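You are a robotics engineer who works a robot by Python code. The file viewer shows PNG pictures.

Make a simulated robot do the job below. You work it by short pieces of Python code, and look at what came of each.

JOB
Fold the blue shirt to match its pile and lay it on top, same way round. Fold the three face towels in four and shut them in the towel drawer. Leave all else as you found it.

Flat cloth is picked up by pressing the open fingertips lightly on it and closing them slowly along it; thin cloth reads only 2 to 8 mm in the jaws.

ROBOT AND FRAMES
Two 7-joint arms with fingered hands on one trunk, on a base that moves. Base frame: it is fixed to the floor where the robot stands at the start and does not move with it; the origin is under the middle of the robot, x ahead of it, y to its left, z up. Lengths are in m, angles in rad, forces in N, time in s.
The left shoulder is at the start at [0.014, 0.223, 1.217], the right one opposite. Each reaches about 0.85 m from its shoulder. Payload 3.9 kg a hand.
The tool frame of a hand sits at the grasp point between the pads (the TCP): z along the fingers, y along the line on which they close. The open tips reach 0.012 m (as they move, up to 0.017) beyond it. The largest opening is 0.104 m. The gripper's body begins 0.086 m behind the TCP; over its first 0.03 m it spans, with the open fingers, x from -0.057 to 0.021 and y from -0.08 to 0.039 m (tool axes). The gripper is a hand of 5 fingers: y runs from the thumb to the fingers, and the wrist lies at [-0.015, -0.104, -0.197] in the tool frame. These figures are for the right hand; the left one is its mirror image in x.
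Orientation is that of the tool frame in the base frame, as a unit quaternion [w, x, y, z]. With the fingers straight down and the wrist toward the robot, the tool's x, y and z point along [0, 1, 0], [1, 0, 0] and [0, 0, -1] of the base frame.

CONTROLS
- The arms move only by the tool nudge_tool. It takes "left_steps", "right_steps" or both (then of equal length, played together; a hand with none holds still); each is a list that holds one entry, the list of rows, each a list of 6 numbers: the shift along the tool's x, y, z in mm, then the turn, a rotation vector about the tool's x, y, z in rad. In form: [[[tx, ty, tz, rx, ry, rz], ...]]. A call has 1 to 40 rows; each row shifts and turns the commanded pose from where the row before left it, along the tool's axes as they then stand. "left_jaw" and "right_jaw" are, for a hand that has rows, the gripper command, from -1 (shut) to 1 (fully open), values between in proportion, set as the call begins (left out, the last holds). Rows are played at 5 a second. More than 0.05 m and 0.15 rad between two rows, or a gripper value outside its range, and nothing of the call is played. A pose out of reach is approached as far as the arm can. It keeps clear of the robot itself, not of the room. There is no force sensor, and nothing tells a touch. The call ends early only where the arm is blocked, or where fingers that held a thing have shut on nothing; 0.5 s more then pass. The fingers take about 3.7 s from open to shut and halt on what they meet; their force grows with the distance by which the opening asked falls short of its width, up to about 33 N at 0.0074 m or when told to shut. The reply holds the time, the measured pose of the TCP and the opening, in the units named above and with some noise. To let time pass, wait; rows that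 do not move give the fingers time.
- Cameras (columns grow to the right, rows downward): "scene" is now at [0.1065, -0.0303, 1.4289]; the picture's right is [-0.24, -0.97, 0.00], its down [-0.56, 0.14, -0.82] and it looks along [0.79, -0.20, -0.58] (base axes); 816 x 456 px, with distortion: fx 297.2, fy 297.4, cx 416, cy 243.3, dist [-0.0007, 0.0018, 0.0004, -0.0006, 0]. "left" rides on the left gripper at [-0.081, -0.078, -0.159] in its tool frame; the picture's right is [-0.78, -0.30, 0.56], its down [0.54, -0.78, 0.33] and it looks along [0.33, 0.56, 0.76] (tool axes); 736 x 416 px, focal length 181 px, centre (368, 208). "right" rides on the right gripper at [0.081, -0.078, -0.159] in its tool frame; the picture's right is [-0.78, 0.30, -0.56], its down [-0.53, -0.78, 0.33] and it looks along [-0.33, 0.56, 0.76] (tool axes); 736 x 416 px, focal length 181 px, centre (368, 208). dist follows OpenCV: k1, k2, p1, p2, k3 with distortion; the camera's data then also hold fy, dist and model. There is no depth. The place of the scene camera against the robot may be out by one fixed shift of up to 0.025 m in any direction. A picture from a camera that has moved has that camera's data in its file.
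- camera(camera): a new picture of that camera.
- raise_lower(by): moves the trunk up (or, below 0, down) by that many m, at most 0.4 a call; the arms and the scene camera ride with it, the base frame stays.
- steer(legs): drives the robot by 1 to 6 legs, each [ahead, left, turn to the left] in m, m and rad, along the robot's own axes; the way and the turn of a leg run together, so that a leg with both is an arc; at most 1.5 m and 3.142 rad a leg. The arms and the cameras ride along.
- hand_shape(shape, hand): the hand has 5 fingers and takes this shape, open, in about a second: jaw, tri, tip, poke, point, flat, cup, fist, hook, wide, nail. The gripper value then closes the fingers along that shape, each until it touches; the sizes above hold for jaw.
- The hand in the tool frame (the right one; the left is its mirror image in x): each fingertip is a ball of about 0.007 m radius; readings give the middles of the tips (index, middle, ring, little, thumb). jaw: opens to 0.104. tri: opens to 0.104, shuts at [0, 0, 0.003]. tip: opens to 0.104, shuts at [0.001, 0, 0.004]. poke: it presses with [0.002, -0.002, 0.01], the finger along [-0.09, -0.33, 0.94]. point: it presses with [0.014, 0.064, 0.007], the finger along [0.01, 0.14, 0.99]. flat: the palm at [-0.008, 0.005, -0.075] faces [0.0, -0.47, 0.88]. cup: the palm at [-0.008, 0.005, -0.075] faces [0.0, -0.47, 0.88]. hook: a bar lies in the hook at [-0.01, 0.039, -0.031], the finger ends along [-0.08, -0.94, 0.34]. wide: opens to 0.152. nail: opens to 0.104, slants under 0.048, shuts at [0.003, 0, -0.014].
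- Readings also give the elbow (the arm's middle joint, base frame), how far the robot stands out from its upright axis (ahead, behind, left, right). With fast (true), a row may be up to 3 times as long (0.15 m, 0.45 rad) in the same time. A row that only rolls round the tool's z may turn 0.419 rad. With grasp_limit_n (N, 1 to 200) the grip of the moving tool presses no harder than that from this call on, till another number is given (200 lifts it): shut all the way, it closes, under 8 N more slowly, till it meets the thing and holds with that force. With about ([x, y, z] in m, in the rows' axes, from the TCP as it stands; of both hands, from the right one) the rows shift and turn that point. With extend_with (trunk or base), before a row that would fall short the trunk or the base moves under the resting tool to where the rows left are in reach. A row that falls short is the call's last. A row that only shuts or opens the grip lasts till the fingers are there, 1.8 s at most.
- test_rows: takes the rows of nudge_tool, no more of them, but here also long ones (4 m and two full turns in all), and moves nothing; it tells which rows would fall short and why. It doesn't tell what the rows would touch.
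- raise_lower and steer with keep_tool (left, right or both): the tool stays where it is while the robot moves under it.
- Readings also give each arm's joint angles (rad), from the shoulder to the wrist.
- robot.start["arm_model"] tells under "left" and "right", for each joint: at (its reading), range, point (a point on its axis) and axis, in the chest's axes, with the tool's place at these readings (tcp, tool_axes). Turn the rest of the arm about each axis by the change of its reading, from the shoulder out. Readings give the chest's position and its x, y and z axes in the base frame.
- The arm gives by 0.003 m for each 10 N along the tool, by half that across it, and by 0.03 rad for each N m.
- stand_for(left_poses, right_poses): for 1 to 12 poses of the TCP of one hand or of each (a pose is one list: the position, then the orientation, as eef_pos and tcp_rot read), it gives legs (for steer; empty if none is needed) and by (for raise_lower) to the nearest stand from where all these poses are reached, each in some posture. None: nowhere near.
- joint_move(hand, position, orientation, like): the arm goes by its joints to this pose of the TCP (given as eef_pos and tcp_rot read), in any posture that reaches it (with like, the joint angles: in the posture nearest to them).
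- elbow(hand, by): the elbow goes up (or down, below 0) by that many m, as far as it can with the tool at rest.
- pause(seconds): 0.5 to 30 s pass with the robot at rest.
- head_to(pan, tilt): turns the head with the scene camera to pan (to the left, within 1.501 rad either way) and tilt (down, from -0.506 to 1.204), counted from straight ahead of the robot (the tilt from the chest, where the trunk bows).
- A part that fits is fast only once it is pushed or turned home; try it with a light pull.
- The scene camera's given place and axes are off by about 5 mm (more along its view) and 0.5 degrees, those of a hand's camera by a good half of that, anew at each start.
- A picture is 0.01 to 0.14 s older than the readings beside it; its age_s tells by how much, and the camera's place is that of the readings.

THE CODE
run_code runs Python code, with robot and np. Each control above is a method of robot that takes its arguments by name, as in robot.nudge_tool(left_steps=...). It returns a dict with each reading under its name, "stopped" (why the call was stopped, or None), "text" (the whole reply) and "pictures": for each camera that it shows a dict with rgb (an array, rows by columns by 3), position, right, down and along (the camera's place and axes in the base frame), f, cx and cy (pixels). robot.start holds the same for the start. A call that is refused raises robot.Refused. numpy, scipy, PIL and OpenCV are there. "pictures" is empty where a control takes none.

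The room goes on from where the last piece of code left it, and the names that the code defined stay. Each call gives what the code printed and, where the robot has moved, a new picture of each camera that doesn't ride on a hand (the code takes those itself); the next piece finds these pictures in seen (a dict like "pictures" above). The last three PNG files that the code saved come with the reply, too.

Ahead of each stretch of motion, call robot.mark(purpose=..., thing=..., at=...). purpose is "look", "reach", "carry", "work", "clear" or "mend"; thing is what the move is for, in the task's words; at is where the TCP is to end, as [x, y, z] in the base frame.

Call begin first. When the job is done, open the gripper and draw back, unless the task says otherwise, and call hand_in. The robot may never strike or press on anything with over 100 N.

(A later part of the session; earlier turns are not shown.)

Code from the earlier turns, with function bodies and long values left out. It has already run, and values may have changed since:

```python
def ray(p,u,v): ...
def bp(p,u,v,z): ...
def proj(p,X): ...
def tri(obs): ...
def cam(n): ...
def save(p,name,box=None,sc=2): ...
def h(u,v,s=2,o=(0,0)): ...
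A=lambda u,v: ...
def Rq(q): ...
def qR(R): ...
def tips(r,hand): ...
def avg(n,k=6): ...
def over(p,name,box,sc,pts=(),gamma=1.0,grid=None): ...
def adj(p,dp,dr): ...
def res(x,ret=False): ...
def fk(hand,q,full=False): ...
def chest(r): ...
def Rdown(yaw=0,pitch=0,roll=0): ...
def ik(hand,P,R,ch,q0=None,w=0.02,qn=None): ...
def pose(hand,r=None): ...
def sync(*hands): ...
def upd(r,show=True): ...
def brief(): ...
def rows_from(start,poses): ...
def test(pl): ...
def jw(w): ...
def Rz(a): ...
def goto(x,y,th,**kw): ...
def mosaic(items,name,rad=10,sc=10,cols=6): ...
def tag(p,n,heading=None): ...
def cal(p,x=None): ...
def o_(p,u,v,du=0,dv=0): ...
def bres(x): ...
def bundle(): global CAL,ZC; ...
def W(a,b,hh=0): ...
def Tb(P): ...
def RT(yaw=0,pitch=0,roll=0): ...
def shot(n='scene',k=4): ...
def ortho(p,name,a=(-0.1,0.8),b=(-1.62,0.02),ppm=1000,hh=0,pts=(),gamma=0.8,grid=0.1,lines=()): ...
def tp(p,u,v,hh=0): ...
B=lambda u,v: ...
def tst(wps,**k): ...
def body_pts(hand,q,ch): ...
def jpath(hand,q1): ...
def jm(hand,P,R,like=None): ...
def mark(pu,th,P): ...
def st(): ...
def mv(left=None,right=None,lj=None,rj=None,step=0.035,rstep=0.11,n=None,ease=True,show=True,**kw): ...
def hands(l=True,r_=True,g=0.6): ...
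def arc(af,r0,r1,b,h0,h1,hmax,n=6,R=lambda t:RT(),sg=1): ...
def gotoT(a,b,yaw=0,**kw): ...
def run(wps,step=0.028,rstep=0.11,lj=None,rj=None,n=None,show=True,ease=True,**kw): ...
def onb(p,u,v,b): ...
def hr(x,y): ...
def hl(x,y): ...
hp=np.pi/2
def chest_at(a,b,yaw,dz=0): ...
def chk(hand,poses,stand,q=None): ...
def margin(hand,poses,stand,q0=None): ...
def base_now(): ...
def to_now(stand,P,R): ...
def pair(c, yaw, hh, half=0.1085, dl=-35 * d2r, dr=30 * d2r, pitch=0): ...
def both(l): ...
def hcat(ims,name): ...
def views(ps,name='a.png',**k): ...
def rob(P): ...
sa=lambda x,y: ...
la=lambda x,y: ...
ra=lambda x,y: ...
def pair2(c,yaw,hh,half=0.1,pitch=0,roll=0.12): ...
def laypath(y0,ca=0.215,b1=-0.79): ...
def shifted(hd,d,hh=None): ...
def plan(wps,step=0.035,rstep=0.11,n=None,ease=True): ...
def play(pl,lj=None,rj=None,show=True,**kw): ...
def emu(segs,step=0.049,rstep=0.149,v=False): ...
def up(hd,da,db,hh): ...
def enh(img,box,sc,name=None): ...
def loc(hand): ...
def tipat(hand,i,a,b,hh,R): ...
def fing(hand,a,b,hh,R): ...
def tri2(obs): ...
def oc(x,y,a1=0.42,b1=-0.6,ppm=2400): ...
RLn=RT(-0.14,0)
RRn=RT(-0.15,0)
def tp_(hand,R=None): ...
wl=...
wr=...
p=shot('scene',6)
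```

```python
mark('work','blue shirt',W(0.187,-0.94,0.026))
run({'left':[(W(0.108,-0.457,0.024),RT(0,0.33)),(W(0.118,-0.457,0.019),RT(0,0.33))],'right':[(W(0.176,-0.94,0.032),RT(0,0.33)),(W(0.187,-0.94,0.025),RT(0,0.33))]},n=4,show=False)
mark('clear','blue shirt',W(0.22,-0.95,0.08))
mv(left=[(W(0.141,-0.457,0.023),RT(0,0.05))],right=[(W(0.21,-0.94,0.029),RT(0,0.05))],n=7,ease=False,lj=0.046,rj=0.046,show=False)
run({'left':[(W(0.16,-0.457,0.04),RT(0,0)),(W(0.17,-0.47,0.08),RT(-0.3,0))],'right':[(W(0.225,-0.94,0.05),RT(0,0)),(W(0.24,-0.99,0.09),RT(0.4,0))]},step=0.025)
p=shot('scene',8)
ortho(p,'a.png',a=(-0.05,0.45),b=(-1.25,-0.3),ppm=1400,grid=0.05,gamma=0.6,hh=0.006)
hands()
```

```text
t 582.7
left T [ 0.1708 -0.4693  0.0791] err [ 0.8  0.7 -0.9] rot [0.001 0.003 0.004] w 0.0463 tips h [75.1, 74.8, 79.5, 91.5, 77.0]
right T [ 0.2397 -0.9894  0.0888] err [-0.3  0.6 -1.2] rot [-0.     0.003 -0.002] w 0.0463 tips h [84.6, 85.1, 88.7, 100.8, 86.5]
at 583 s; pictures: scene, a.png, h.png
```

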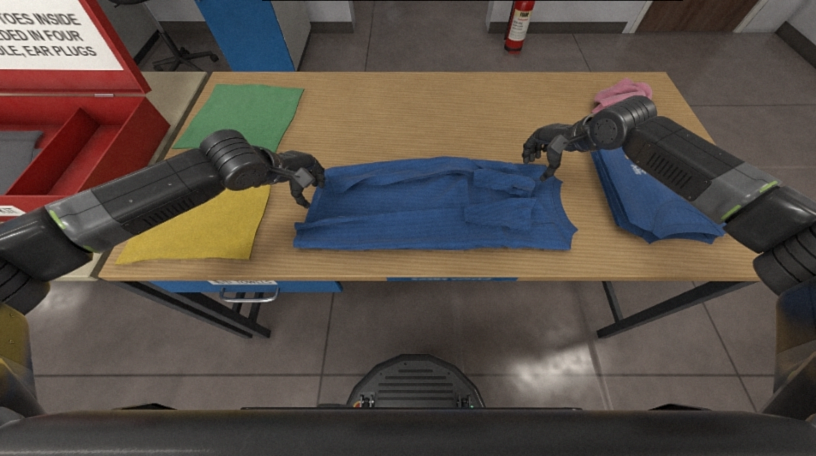

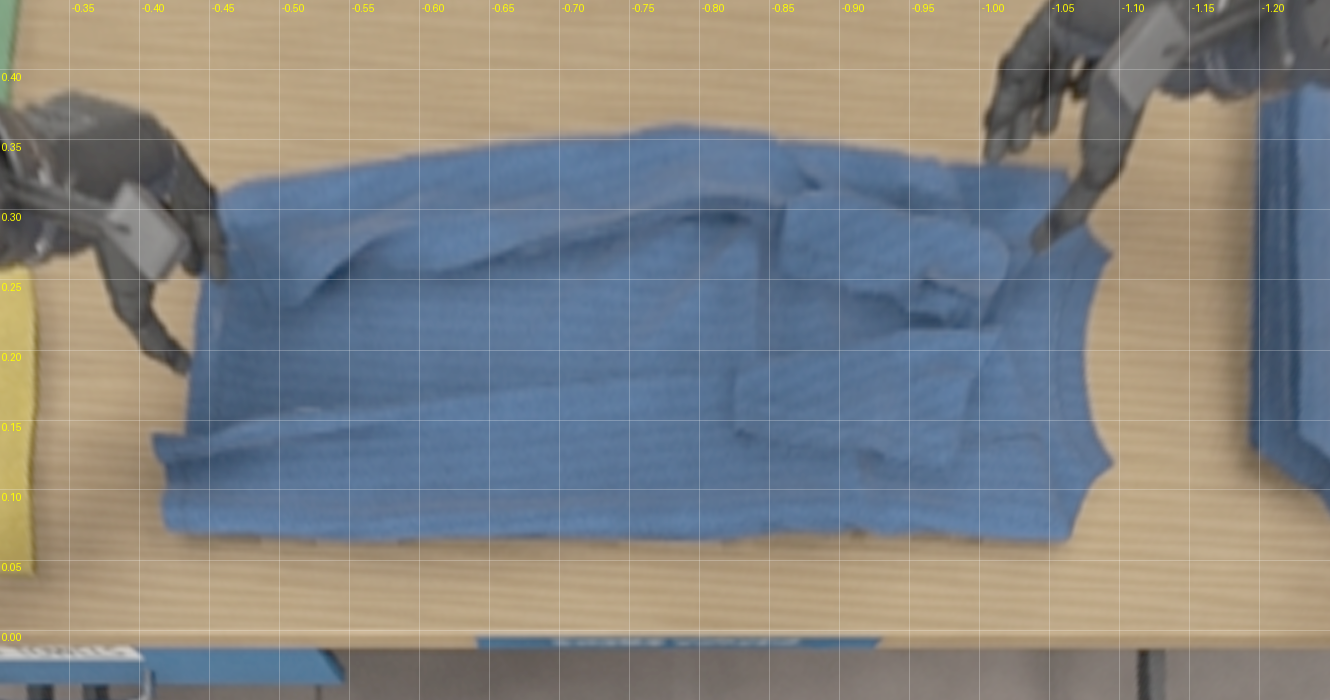

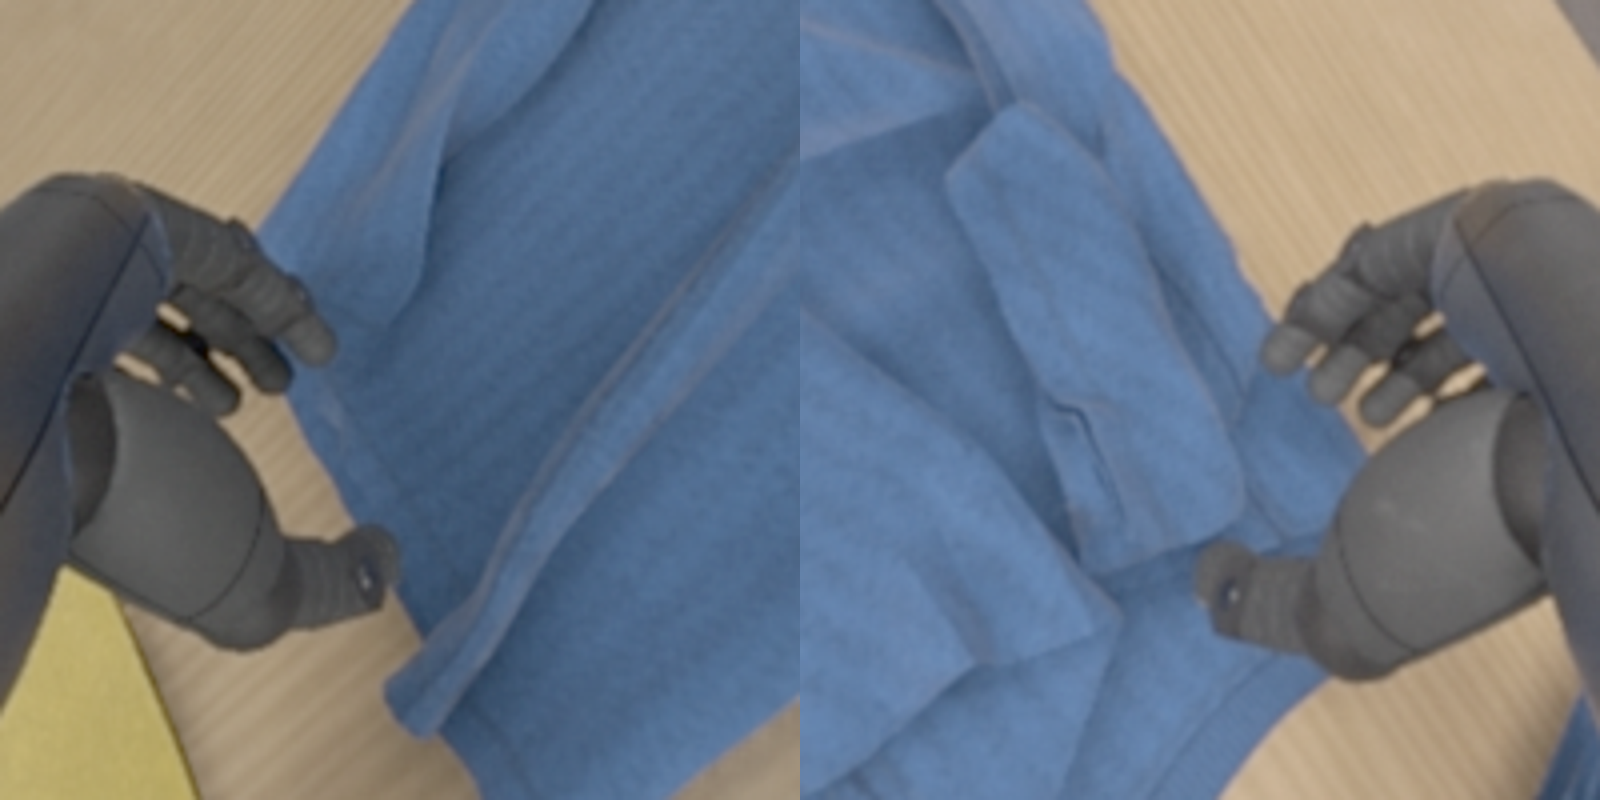

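```python
def cl(b,hh,p_):  # collar fold poses; p_>0: fingers point back toward -b
    return (W(0.087,b,hh),RT(-hp,-p_)),(W(0.292,b,hh),RT(hp,p_))
def seq(l):
    a=[cl(*x) for x in l]; return {'left':[x[0] for x in a],'right':[x[1] for x in a]}
pre=[(-1.017,0.05,0),(-1.017,0.01,0)]
arc1=[(-0.995,0.04,0),(-0.965,0.125,0.05),(-0.90,0.205,0.1)]
arc2=[(-0.755,0.24,0.15),(-0.61,0.205,0.2)]
arc3=[(-0.535,0.12,0.28),(-0.505,0.03,0.33)]
for ar in (-0.19,-0.22):
  for br in (-0.75,-0.82):
    print(ar,br,emu([((ar,br,0),seq(pre+arc1+arc2+arc3))]))
for ar in (-0.19,-0.22):
    print(ar,emu([((ar,-0.92,0),seq(pre+arc1)),((ar,-0.63,0),seq(arc3))]))
```

```text
-0.19 -0.75 (28, 'right hand would fall short: row 26, 27, 28 (row 26: joint 2 at its end (1 is at the shoulder); short by 0.02 m and 0.017 rad; no clear posture reaches the last pose from here; it does with the base 0.071 m ahead and 0.071 to the left')
-0.19 -0.82 (26, 'right hand would fall short: row 23, 24, 25, 26 (row 23: joint 2 at its end (1 is at the shoulder); short by 0.05 m and 0.035 rad; no clear posture reaches the last pose from here; it does with the base 0.141 m ahead and 0.141 to the left')
-0.22 -0.75 (27, 'right hand would fall short: row 25, 26, 27 (row 25: joint 2 at its end (1 is at the shoulder); short by 0.051 m and 0.035 rad; no clear posture reaches the last pose from here; it does with the base 0.0 m ahead and 0.1 to the left and the trunk moved by -0.15')
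-0.22 -0.82 (26, 'right hand would fall short: row 22, 23, 24, 25, 26 (row 22: joint 2 at its end (1 is at the shoulder); short by 0.028 m and 0.017 rad; no clear posture reaches the last pose from here; it does with the base 0.141 m ahead and 0.141 to the left')
-0.19 (19, 'every row is in reach')
-0.22 (19, 'every row is in reach')
at 583 s; pictures: scene
```

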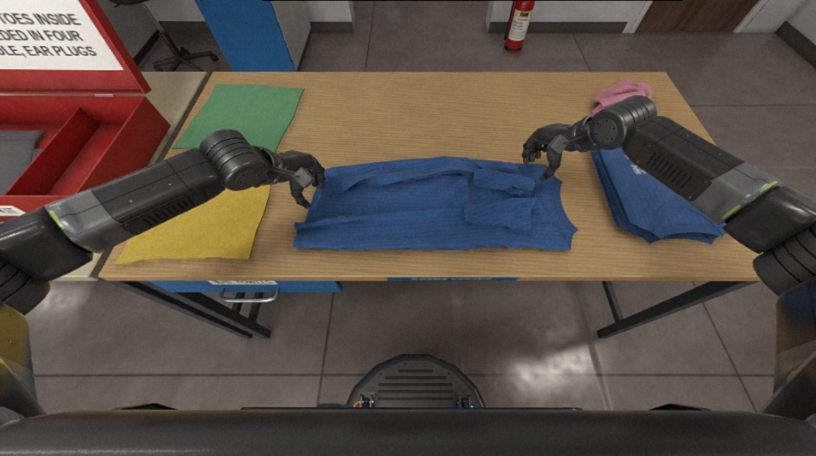

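```python
mark('reach','blue shirt',W(0.304,-1.016,0.04))
gotoT(-0.19,-0.92,0); sync()
run({'left':[(W(0.16,-0.87,0.08),RT(-1.0,0)),(W(0.087,-1.012,0.055),RT(-hp,0)),(W(0.086,-1.016,0.036),RT(-hp,0))],
     'right':[(W(0.34,-1.10,0.085),RT(1.05,0)),(W(0.305,-1.02,0.055),RT(hp,0)),(W(0.304,-1.016,0.036),RT(hp,0))]},step=0.035,rstep=0.13,lj=0.042,rj=0.042)
p=shot('scene',6); pl=shot('left',6); pr=shot('right',6)
tl=tp_('left'); tr=tp_('right'); print(np.round(tl,3),np.round(tr,3))
ortho(pl,'a.png',a=(0.02,0.22),b=(-1.12,-0.9),ppm=4000,grid=0.02,gamma=0.7,hh=0.004,pts=[tuple(x) for x in tl])
ortho(pr,'b.png',a=(0.18,0.38),b=(-1.12,-0.9),ppm=4000,grid=0.02,gamma=0.7,hh=0.004,pts=[tuple(x) for x in tr])
```

```text
t 585.2 stopped None base [0.4437, -1.096, -0.056] chest [0.4218, -1.0969, 1.218] out [0.65, 0.35, 0.55, 0.54]
  left [0.9656, -0.8951, 0.8633] w 0.0463 err [0. 0. 0.] q [0.972, 0.949, -1.253, 1.775, 0.822, -0.906, 0.646] el [0.661, -0.632, 1.105]
  right [1.005, -1.4178, 0.8733] w 0.0463 err [0. 0. 0.] q [1.03, 0.867, -1.164, 1.401, 1.171, -0.84, 0.101] el [0.628, -1.571, 1.106]
robot T [-0.1915 -0.9203] 0.003499999999999996
t 589.1
left T [ 0.0867 -1.0169  0.0363] err [ 0.7 -0.9  0.3] rot [ 0.004  0.002 -0.   ] w 0.0421 tips h [32.1, 31.9, 36.5, 48.1, 33.3]
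right T [ 0.3052 -1.0162  0.0366] err [ 1.2 -0.2  0.6] rot [-0.    -0.002 -0.   ] w 0.0413 tips h [32.7, 32.6, 36.8, 48.8, 33.1]
[[ 0.081 -1.045]
 [ 0.097 -1.045]
 [ 0.115 -1.046]
 [ 0.13  -1.048]
 [ 0.087 -0.988]] [[ 0.299 -0.987]
 [ 0.316 -0.988]
 [ 0.332 -0.987]
 [ 0.348 -0.985]
 [ 0.305 -1.044]]
at 589 s; pictures: scene, a.png, b.png
```

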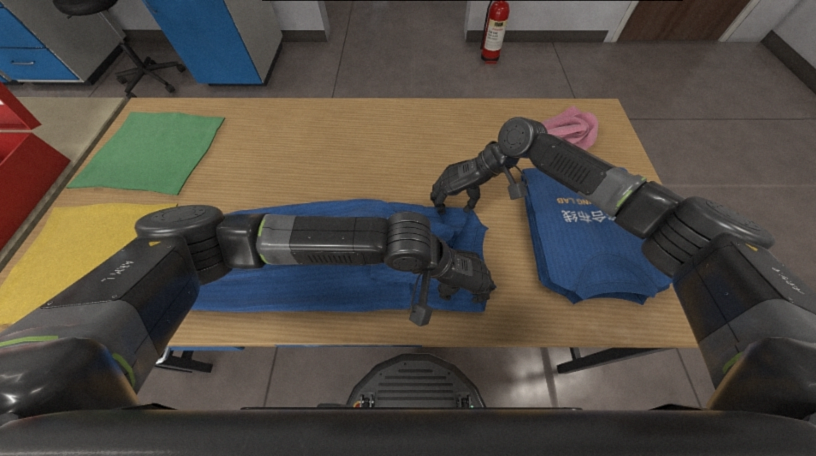

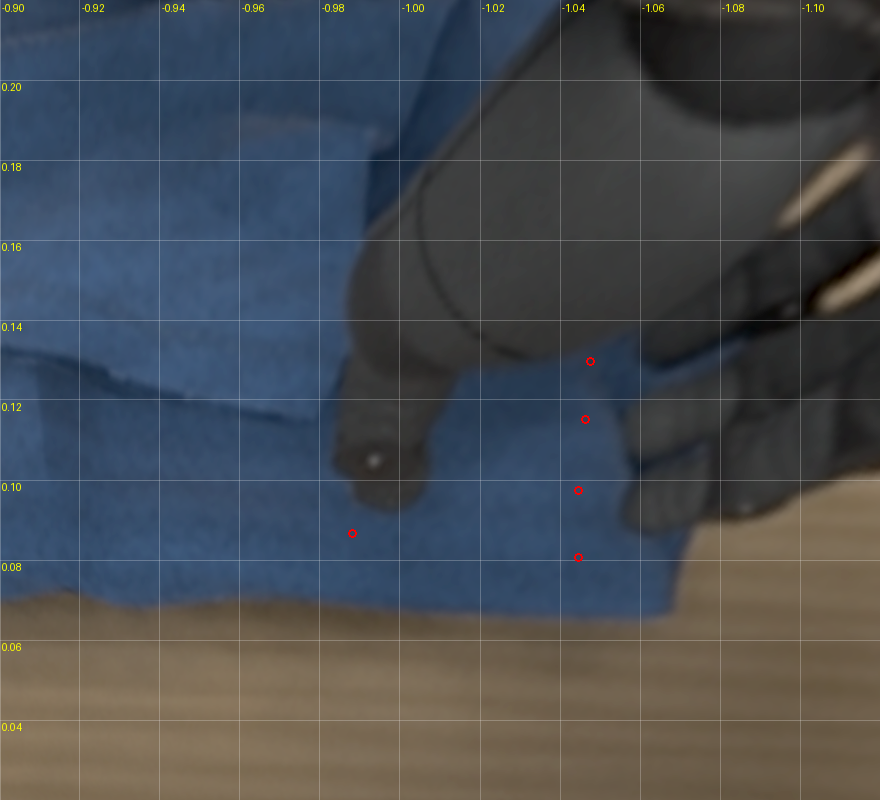

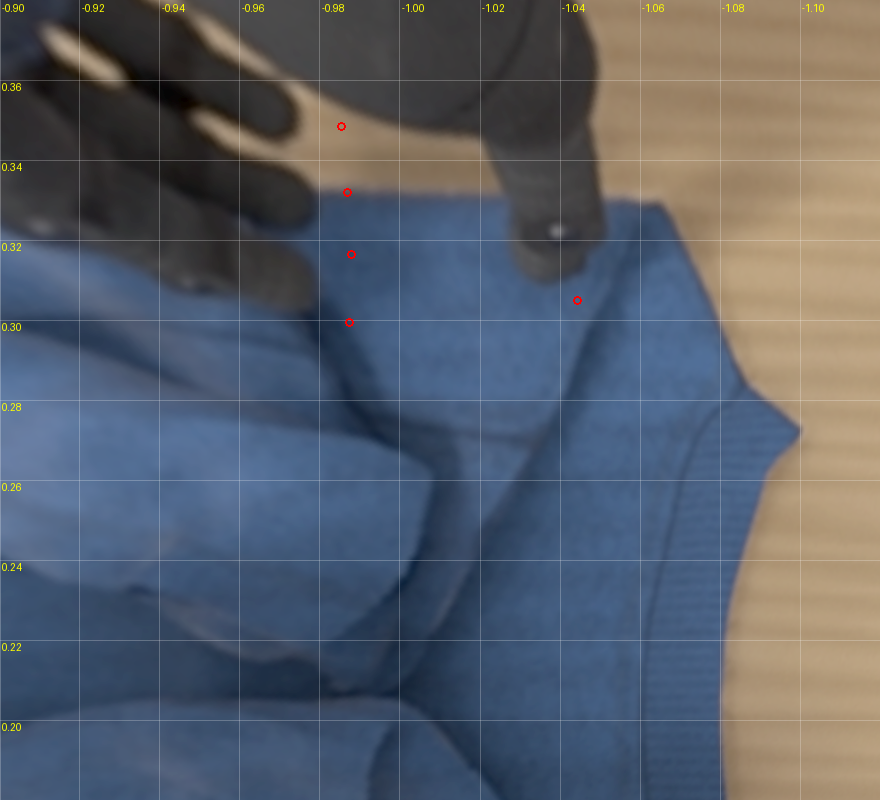

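```python
run({'left':[(W(0.086,-1.020,0.0097),RT(-hp,0))],'right':[(W(0.307,-1.018,0.0097),RT(hp,0))]},n=4)
mark('work','blue shirt',W(0.307,-0.995,0.045))
mv(left=[shifted('left',-0.021,0.0097)],right=[shifted('right',0.021,0.0097)],n=8,ease=False,lj=0,rj=0,show=False)
mv(left=[(W(0.085,-1.002,0.045),RT(-hp,0))],right=[(W(0.308,-1.002,0.045),RT(hp,0))],n=4)
p=shot('scene',4)
over(p,'a.png',(300,130,600,350),4.5,gamma=0.7)
hands()
```

```text
t 590.3
left T [ 0.0862 -1.0206  0.0116] err [ 0.2 -0.6  1.9] rot [ 0.     0.002 -0.   ] w 0.0424 tips h [6.6, 8.7, 11.9, 23.5, 8.5]
right T [ 0.3076 -1.0173  0.0122] err [0.6 0.7 2.5] rot [ 0.002 -0.002  0.002] w 0.0416 tips h [8.3, 8.3, 12.4, 24.4, 8.6]
t 594.1
left T [ 0.0855 -1.0024  0.0456] err [ 0.5 -0.4  0.6] rot [ 0.004  0.002 -0.   ] w 0.0 tips h [40.5, 41.2, 45.2, 57.7, 41.4]
right T [ 0.3084 -1.0028  0.046 ] err [ 0.4 -0.8  1. ] rot [ 0.  0. -0.] w 0.0 tips h [41.9, 40.8, 45.0, 57.7, 41.5]
at 596 s; pictures: scene, a.png, h.png
```

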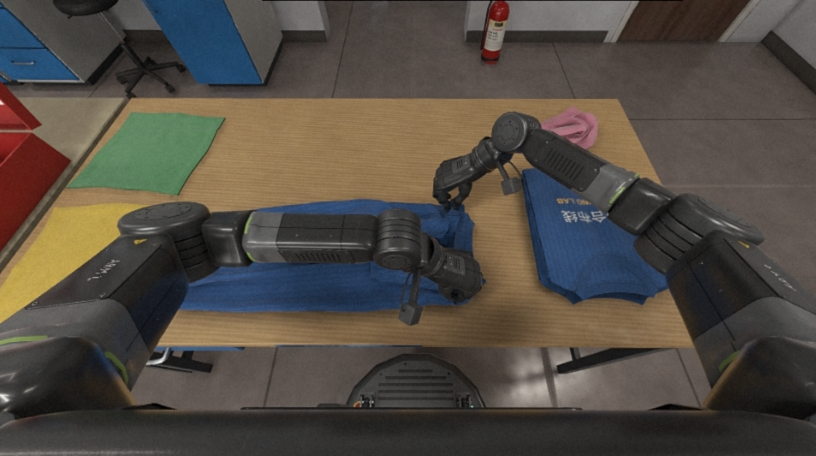

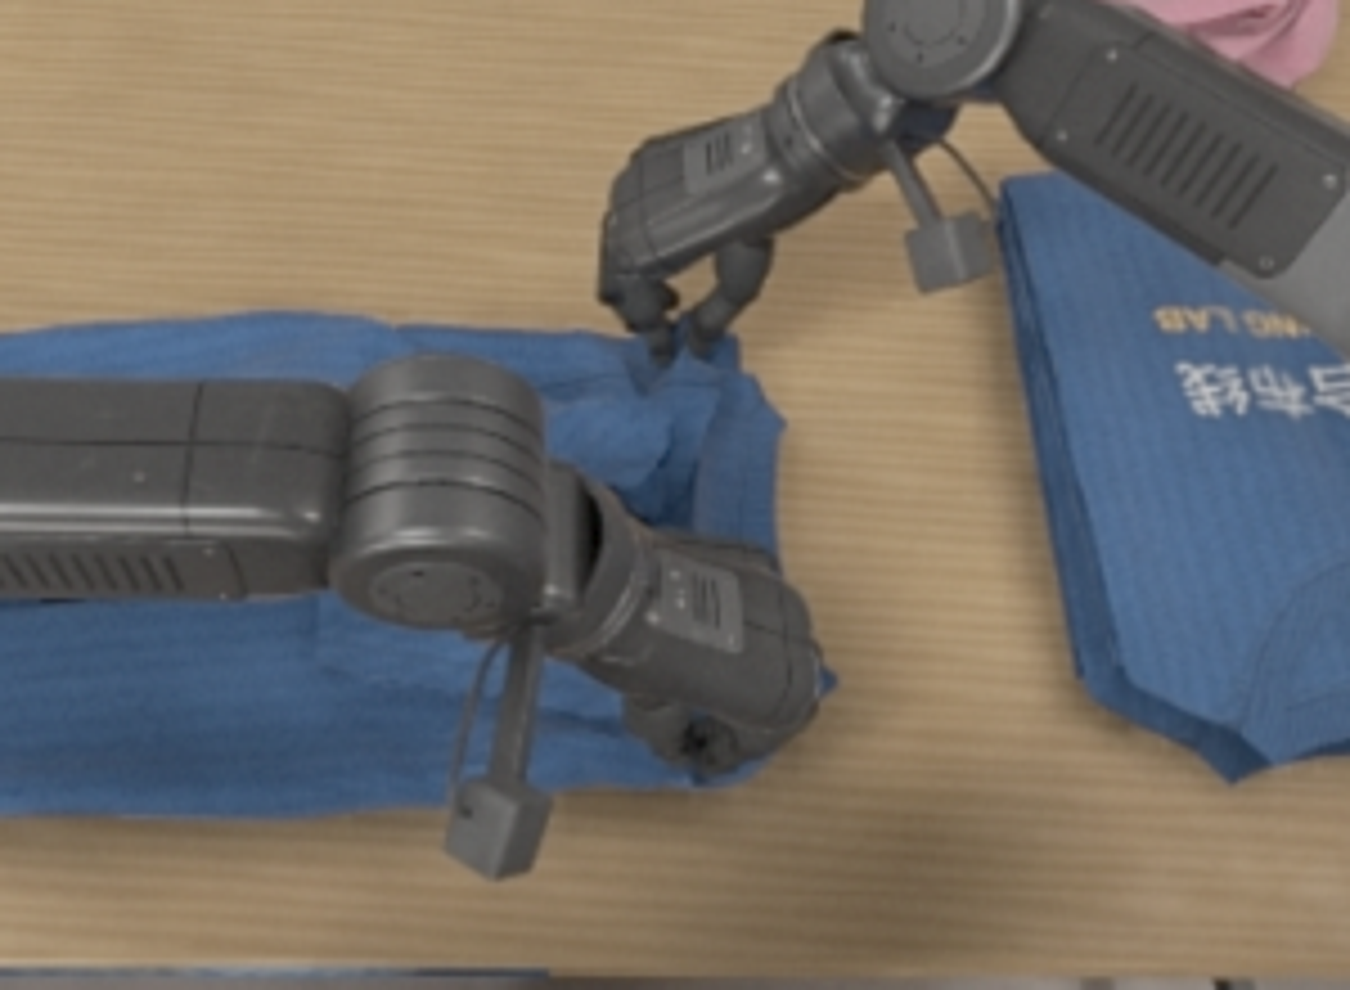

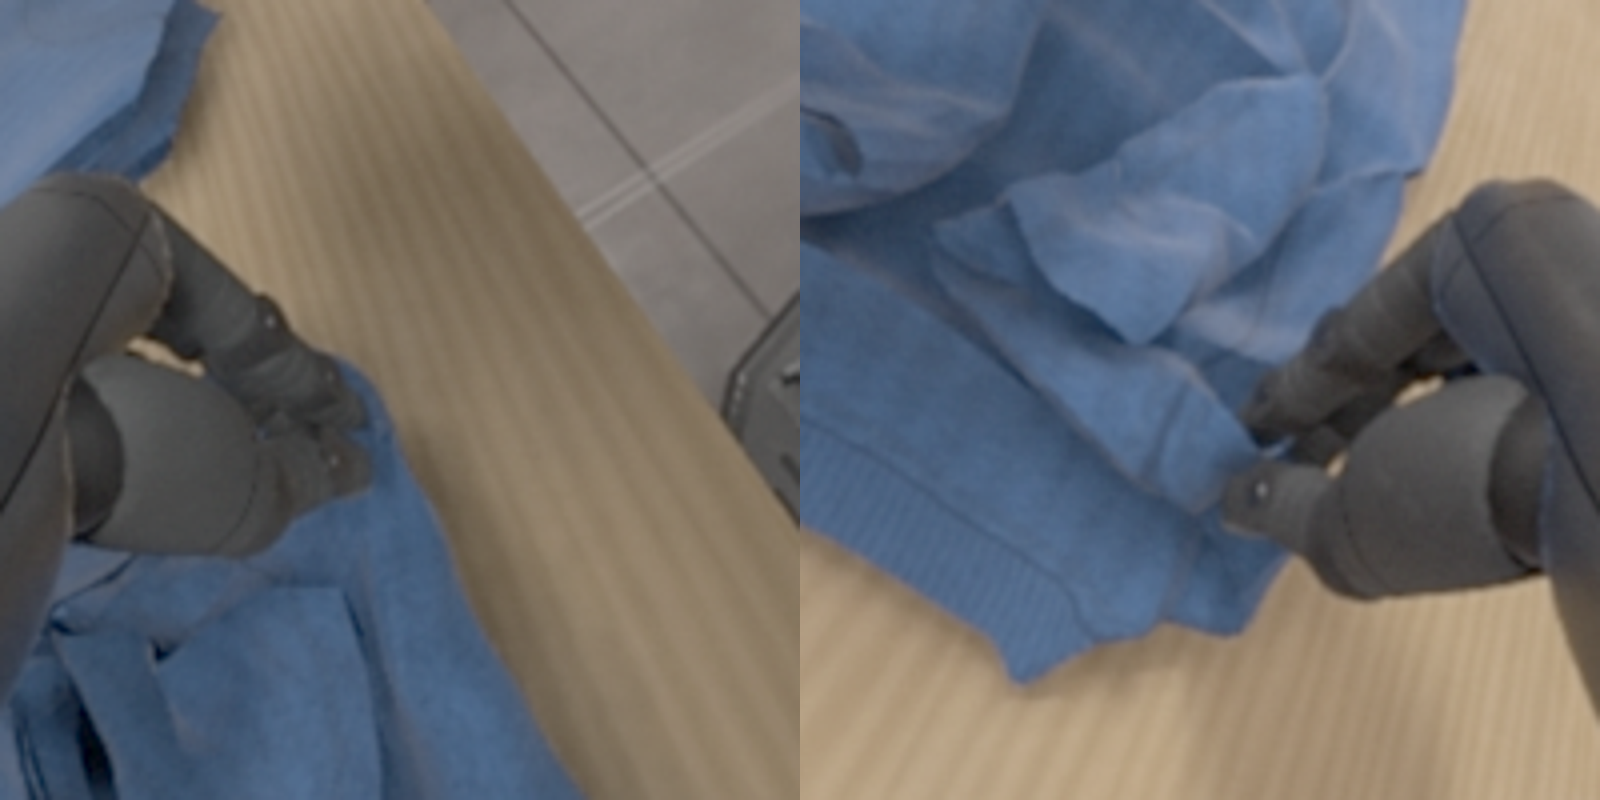

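```python
def cl(b,hh,p_): return (W(0.085,b,hh),RT(-hp,-p_)),(W(0.308,b,hh),RT(hp,p_))
mark('work','blue shirt',W(0.308,-0.51,0.03))
run(seq([(-0.972,0.125,0.05),(-0.905,0.205,0.1)]),step=0.025)
p=shot('scene',4)
over(p,'a.png',(180,80,600,350),3.5,gamma=0.7)
hands()
```

```text
t 599.7
left T [ 0.0856 -0.9054  0.2046] err [ 0.6 -0.4 -0.4] rot [ 0.004 -0.001  0.003] w 0.0 tips h [200.1, 200.4, 204.3, 216.9, 200.0]
right T [ 0.3087 -0.9054  0.2059] err [ 0.7 -0.4  0.9] rot [ 0.002  0.001 -0.001] w 0.0 tips h [201.6, 200.2, 204.9, 217.3, 202.6]
at 601 s; pictures: scene, a.png, h.png
```

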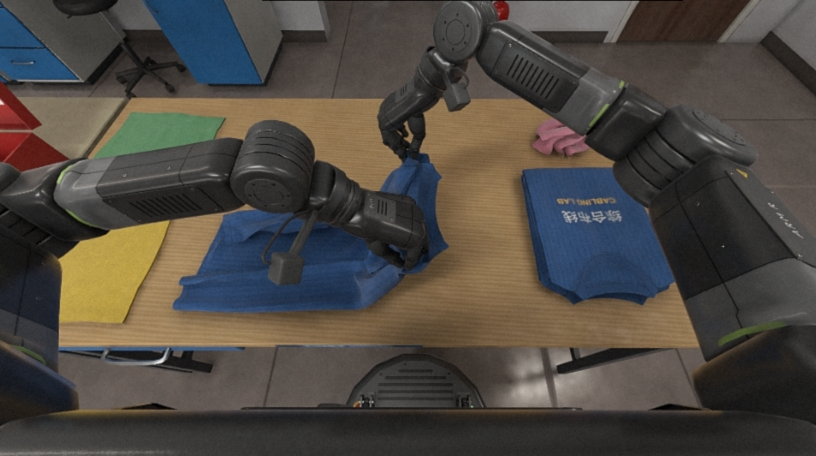

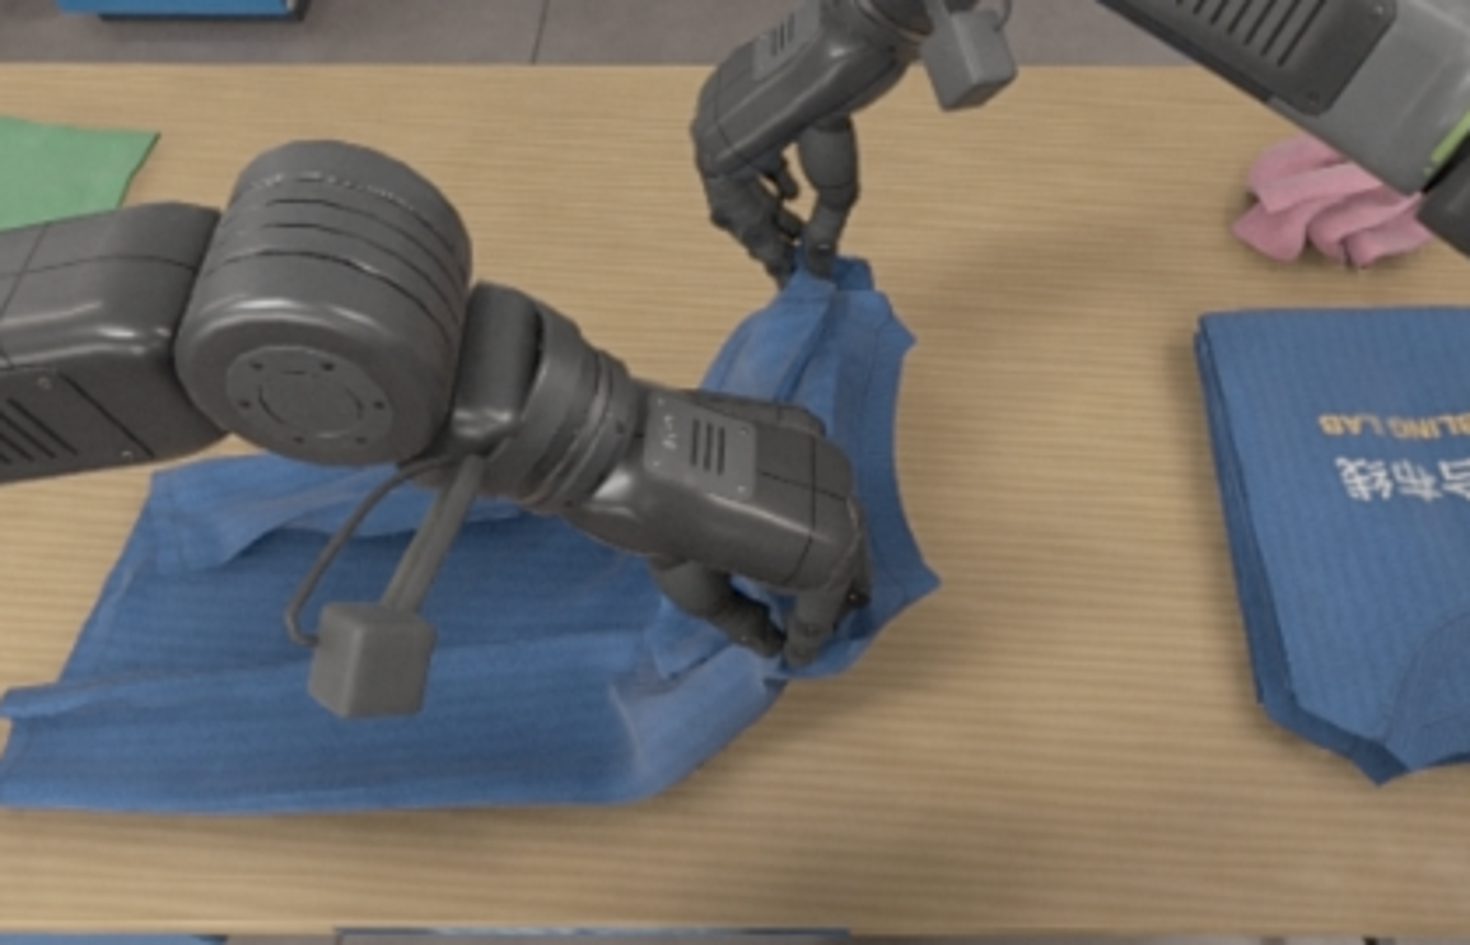

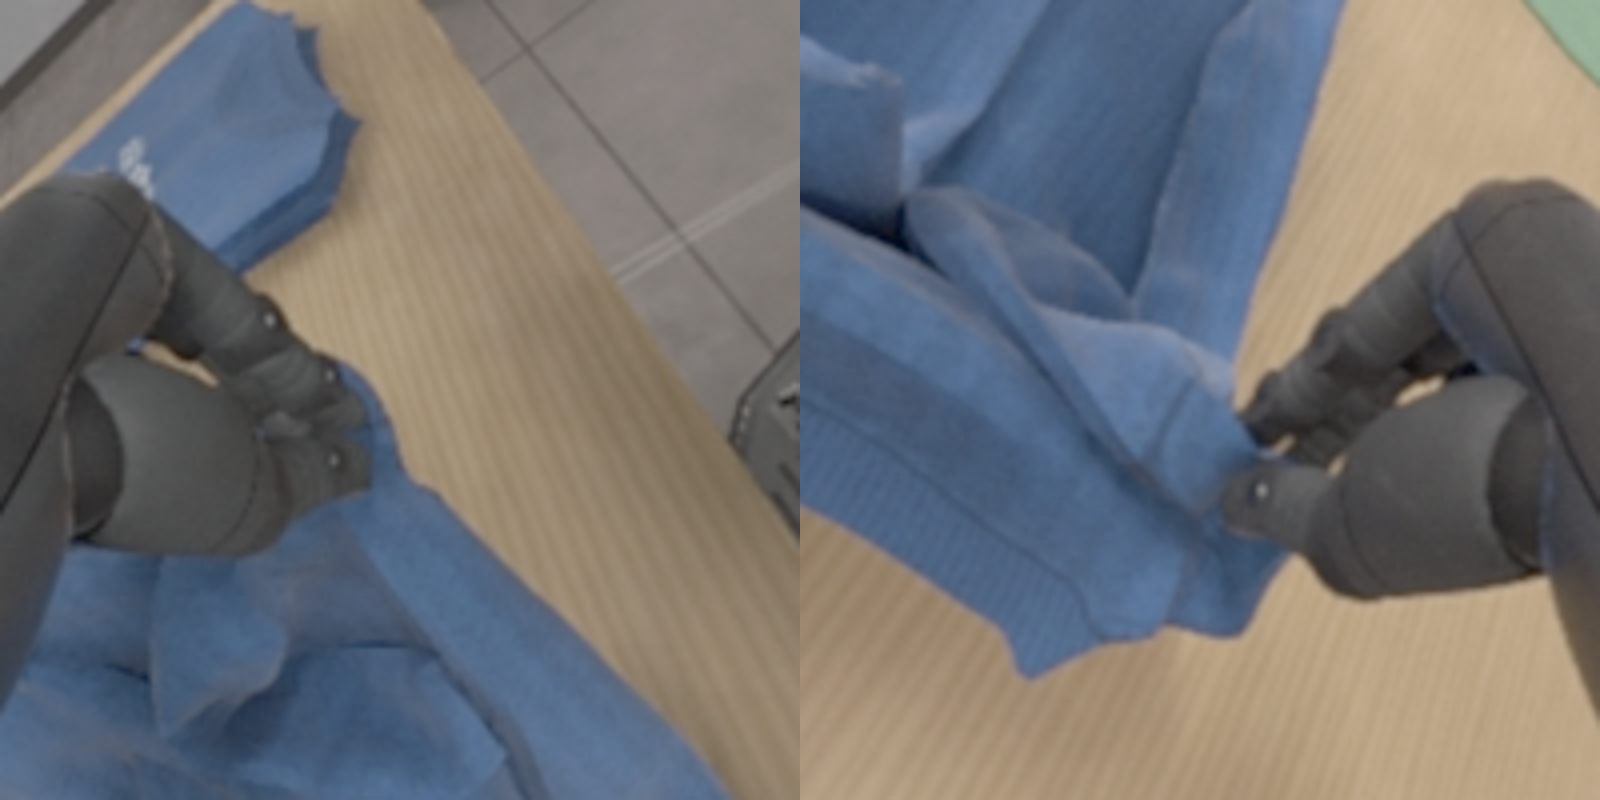

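```python
gotoT(-0.19,-0.63,0); sync(); brief()
run(seq([(-0.555,0.135,0.25),(-0.52,0.065,0.33)]),step=0.022)
p=shot('scene',6); pl=shot('left',6); pr=shot('right',6)
ortho(p,'a.png',a=(-0.02,0.42),b=(-0.9,-0.3),ppm=2000,grid=0.05,gamma=0.6,hh=0.008)
hands()
```

```text
t 603.1 stopped None base [0.4672, -0.8069, -0.064] chest [0.4419, -0.806, 1.2184] out [0.56, 0.35, 0.51, 0.38]
  left [0.741, -0.8088, 0.9889] w 0.0 err [0. 0. 0.] q [1.232, 0.775, -1.354, 2.323, 1.41, -0.97, -0.073] el [0.742, -0.388, 1.137]
  right [0.9636, -0.8231, 0.9897] w 0.0 err [0. 0. 0.] q [1.342, 0.3, -1.244, 1.33, 1.593, -1.3, -0.621] el [0.77, -1.132, 1.148]
robot T [-0.1852 -0.6303] -0.004500000000000004
t 603.1 stopped None base [0.4672, -0.8069, -0.064] chest [0.4419, -0.806, 1.2184] out [0.56, 0.35, 0.51, 0.38]
  left [0.741, -0.8088, 0.9889] w 0.0 err [0. 0. 0.] q [1.232, 0.775, -1.354, 2.323, 1.41, -0.97, -0.073] el [0.742, -0.388, 1.137]
  right [0.9636, -0.8231, 0.9897] w 0.0 err [0. 0. 0.] q [1.342, 0.3, -1.244, 1.33, 1.593, -1.3, -0.621] el [0.77, -1.132, 1.148]
t 606.7
left T [ 0.0847 -0.5207  0.0652] err [-0.3 -0.7  0.2] rot [0.002 0.002 0.   ] w 0.0 tips h [62.9, 62.2, 64.8, 77.0, 59.3]
right T [ 0.3079 -0.5202  0.0651] err [-0.1 -0.2  0.1] rot [ 0.004 -0.002  0.001] w 0.0 tips h [60.3, 58.6, 64.2, 75.5, 64.6]
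at 607 s; pictures: scene, a.png, h.png
```

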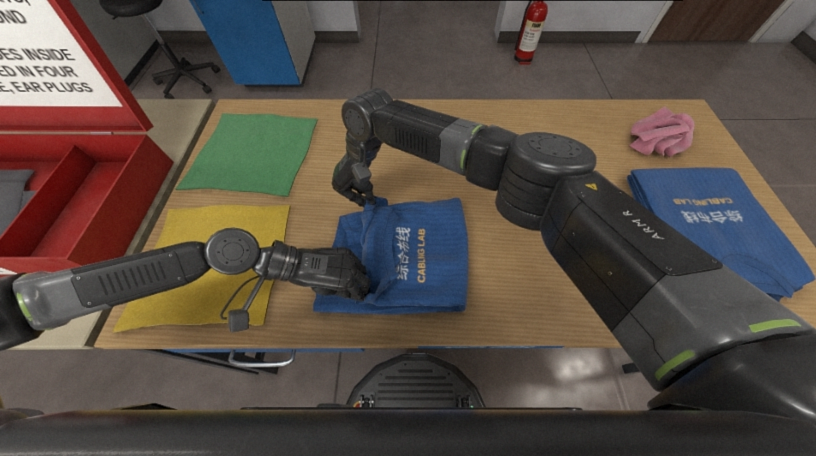

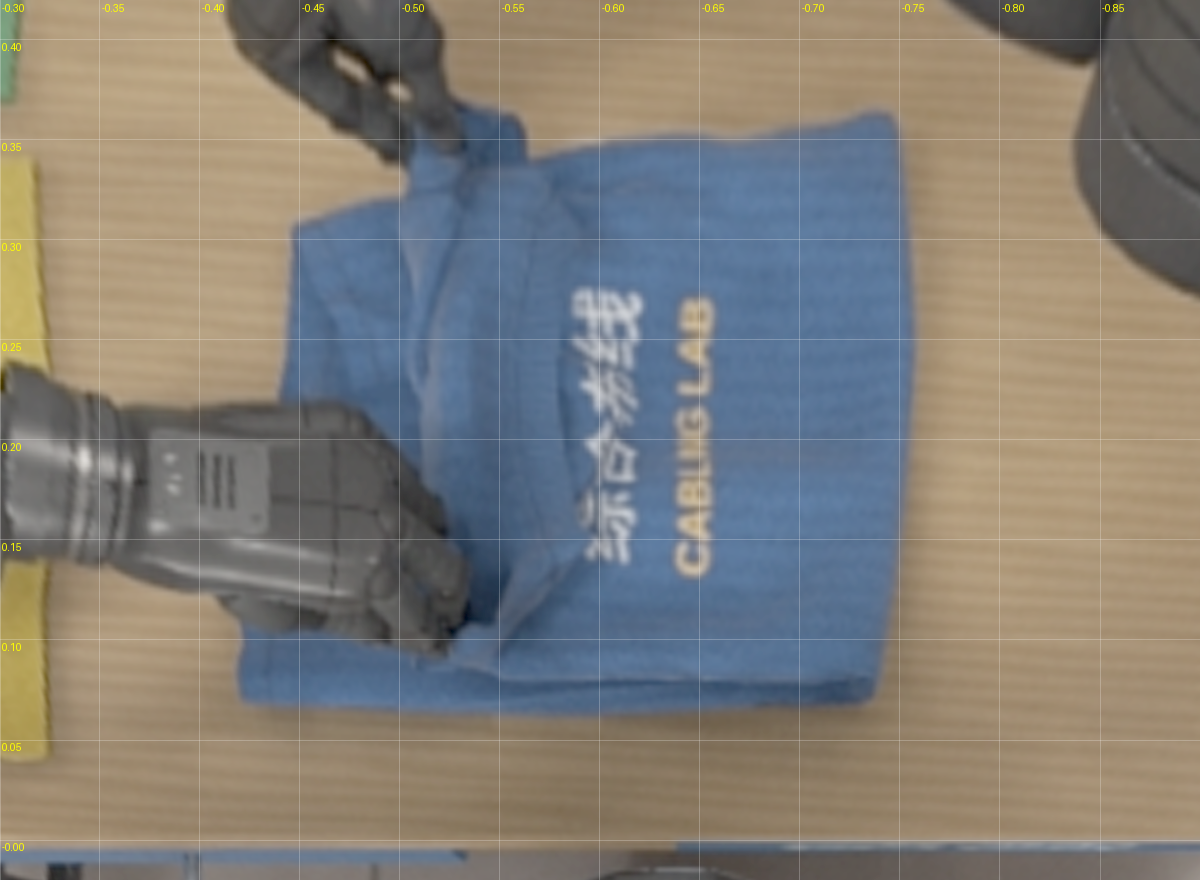

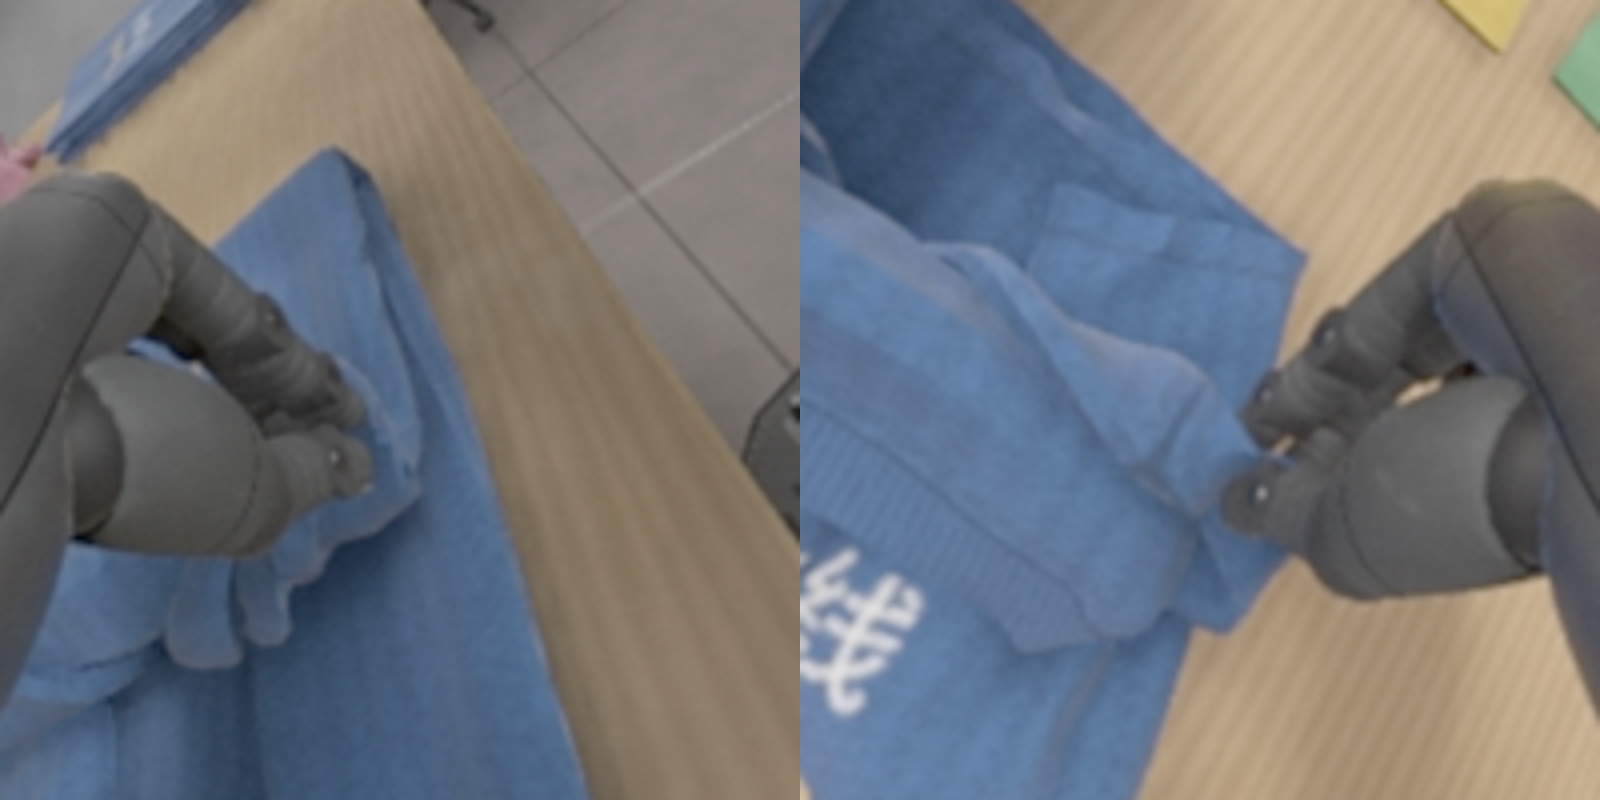

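```python
run(seq([(-0.505,0.031,0.33)]),n=3,show=False)
mark('clear','blue shirt',W(0.3,-0.55,0.08))
a_,b_=cl(-0.483,0.037,0.1)
mv(left=[a_],right=[b_],n=7,ease=False,lj=0.046,rj=0.046,show=False)
run(seq([(-0.485,0.065,0.0),(-0.55,0.09,-0.2)]),step=0.022)
p=shot('scene',6); pl=shot('left',6); pr=shot('right',6)
ortho(p,'a.png',a=(-0.02,0.42),b=(-0.9,-0.3),ppm=2000,grid=0.05,gamma=0.6,hh=0.015)
views([pl,pr],'b.png',a=(0.02,0.38),b=(-0.7,-0.38),ppm=2400,grid=0.02,gamma=0.7,hh=0.02)
hands()
```

```text
t 611.8
left T [ 0.0853 -0.5509  0.0904] err [ 0.3 -0.9  0.4] rot [-0.004  0.002  0.001] w 0.0465 tips h [81.0, 81.3, 84.6, 96.3, 93.6]
right T [ 0.3082 -0.5504  0.0905] err [ 0.2 -0.4  0.5] rot [ 0.002 -0.006 -0.001] w 0.0468 tips h [92.9, 91.8, 96.5, 108.3, 81.2]
at 612 s; pictures: scene, t.png, b.png, h.png
```

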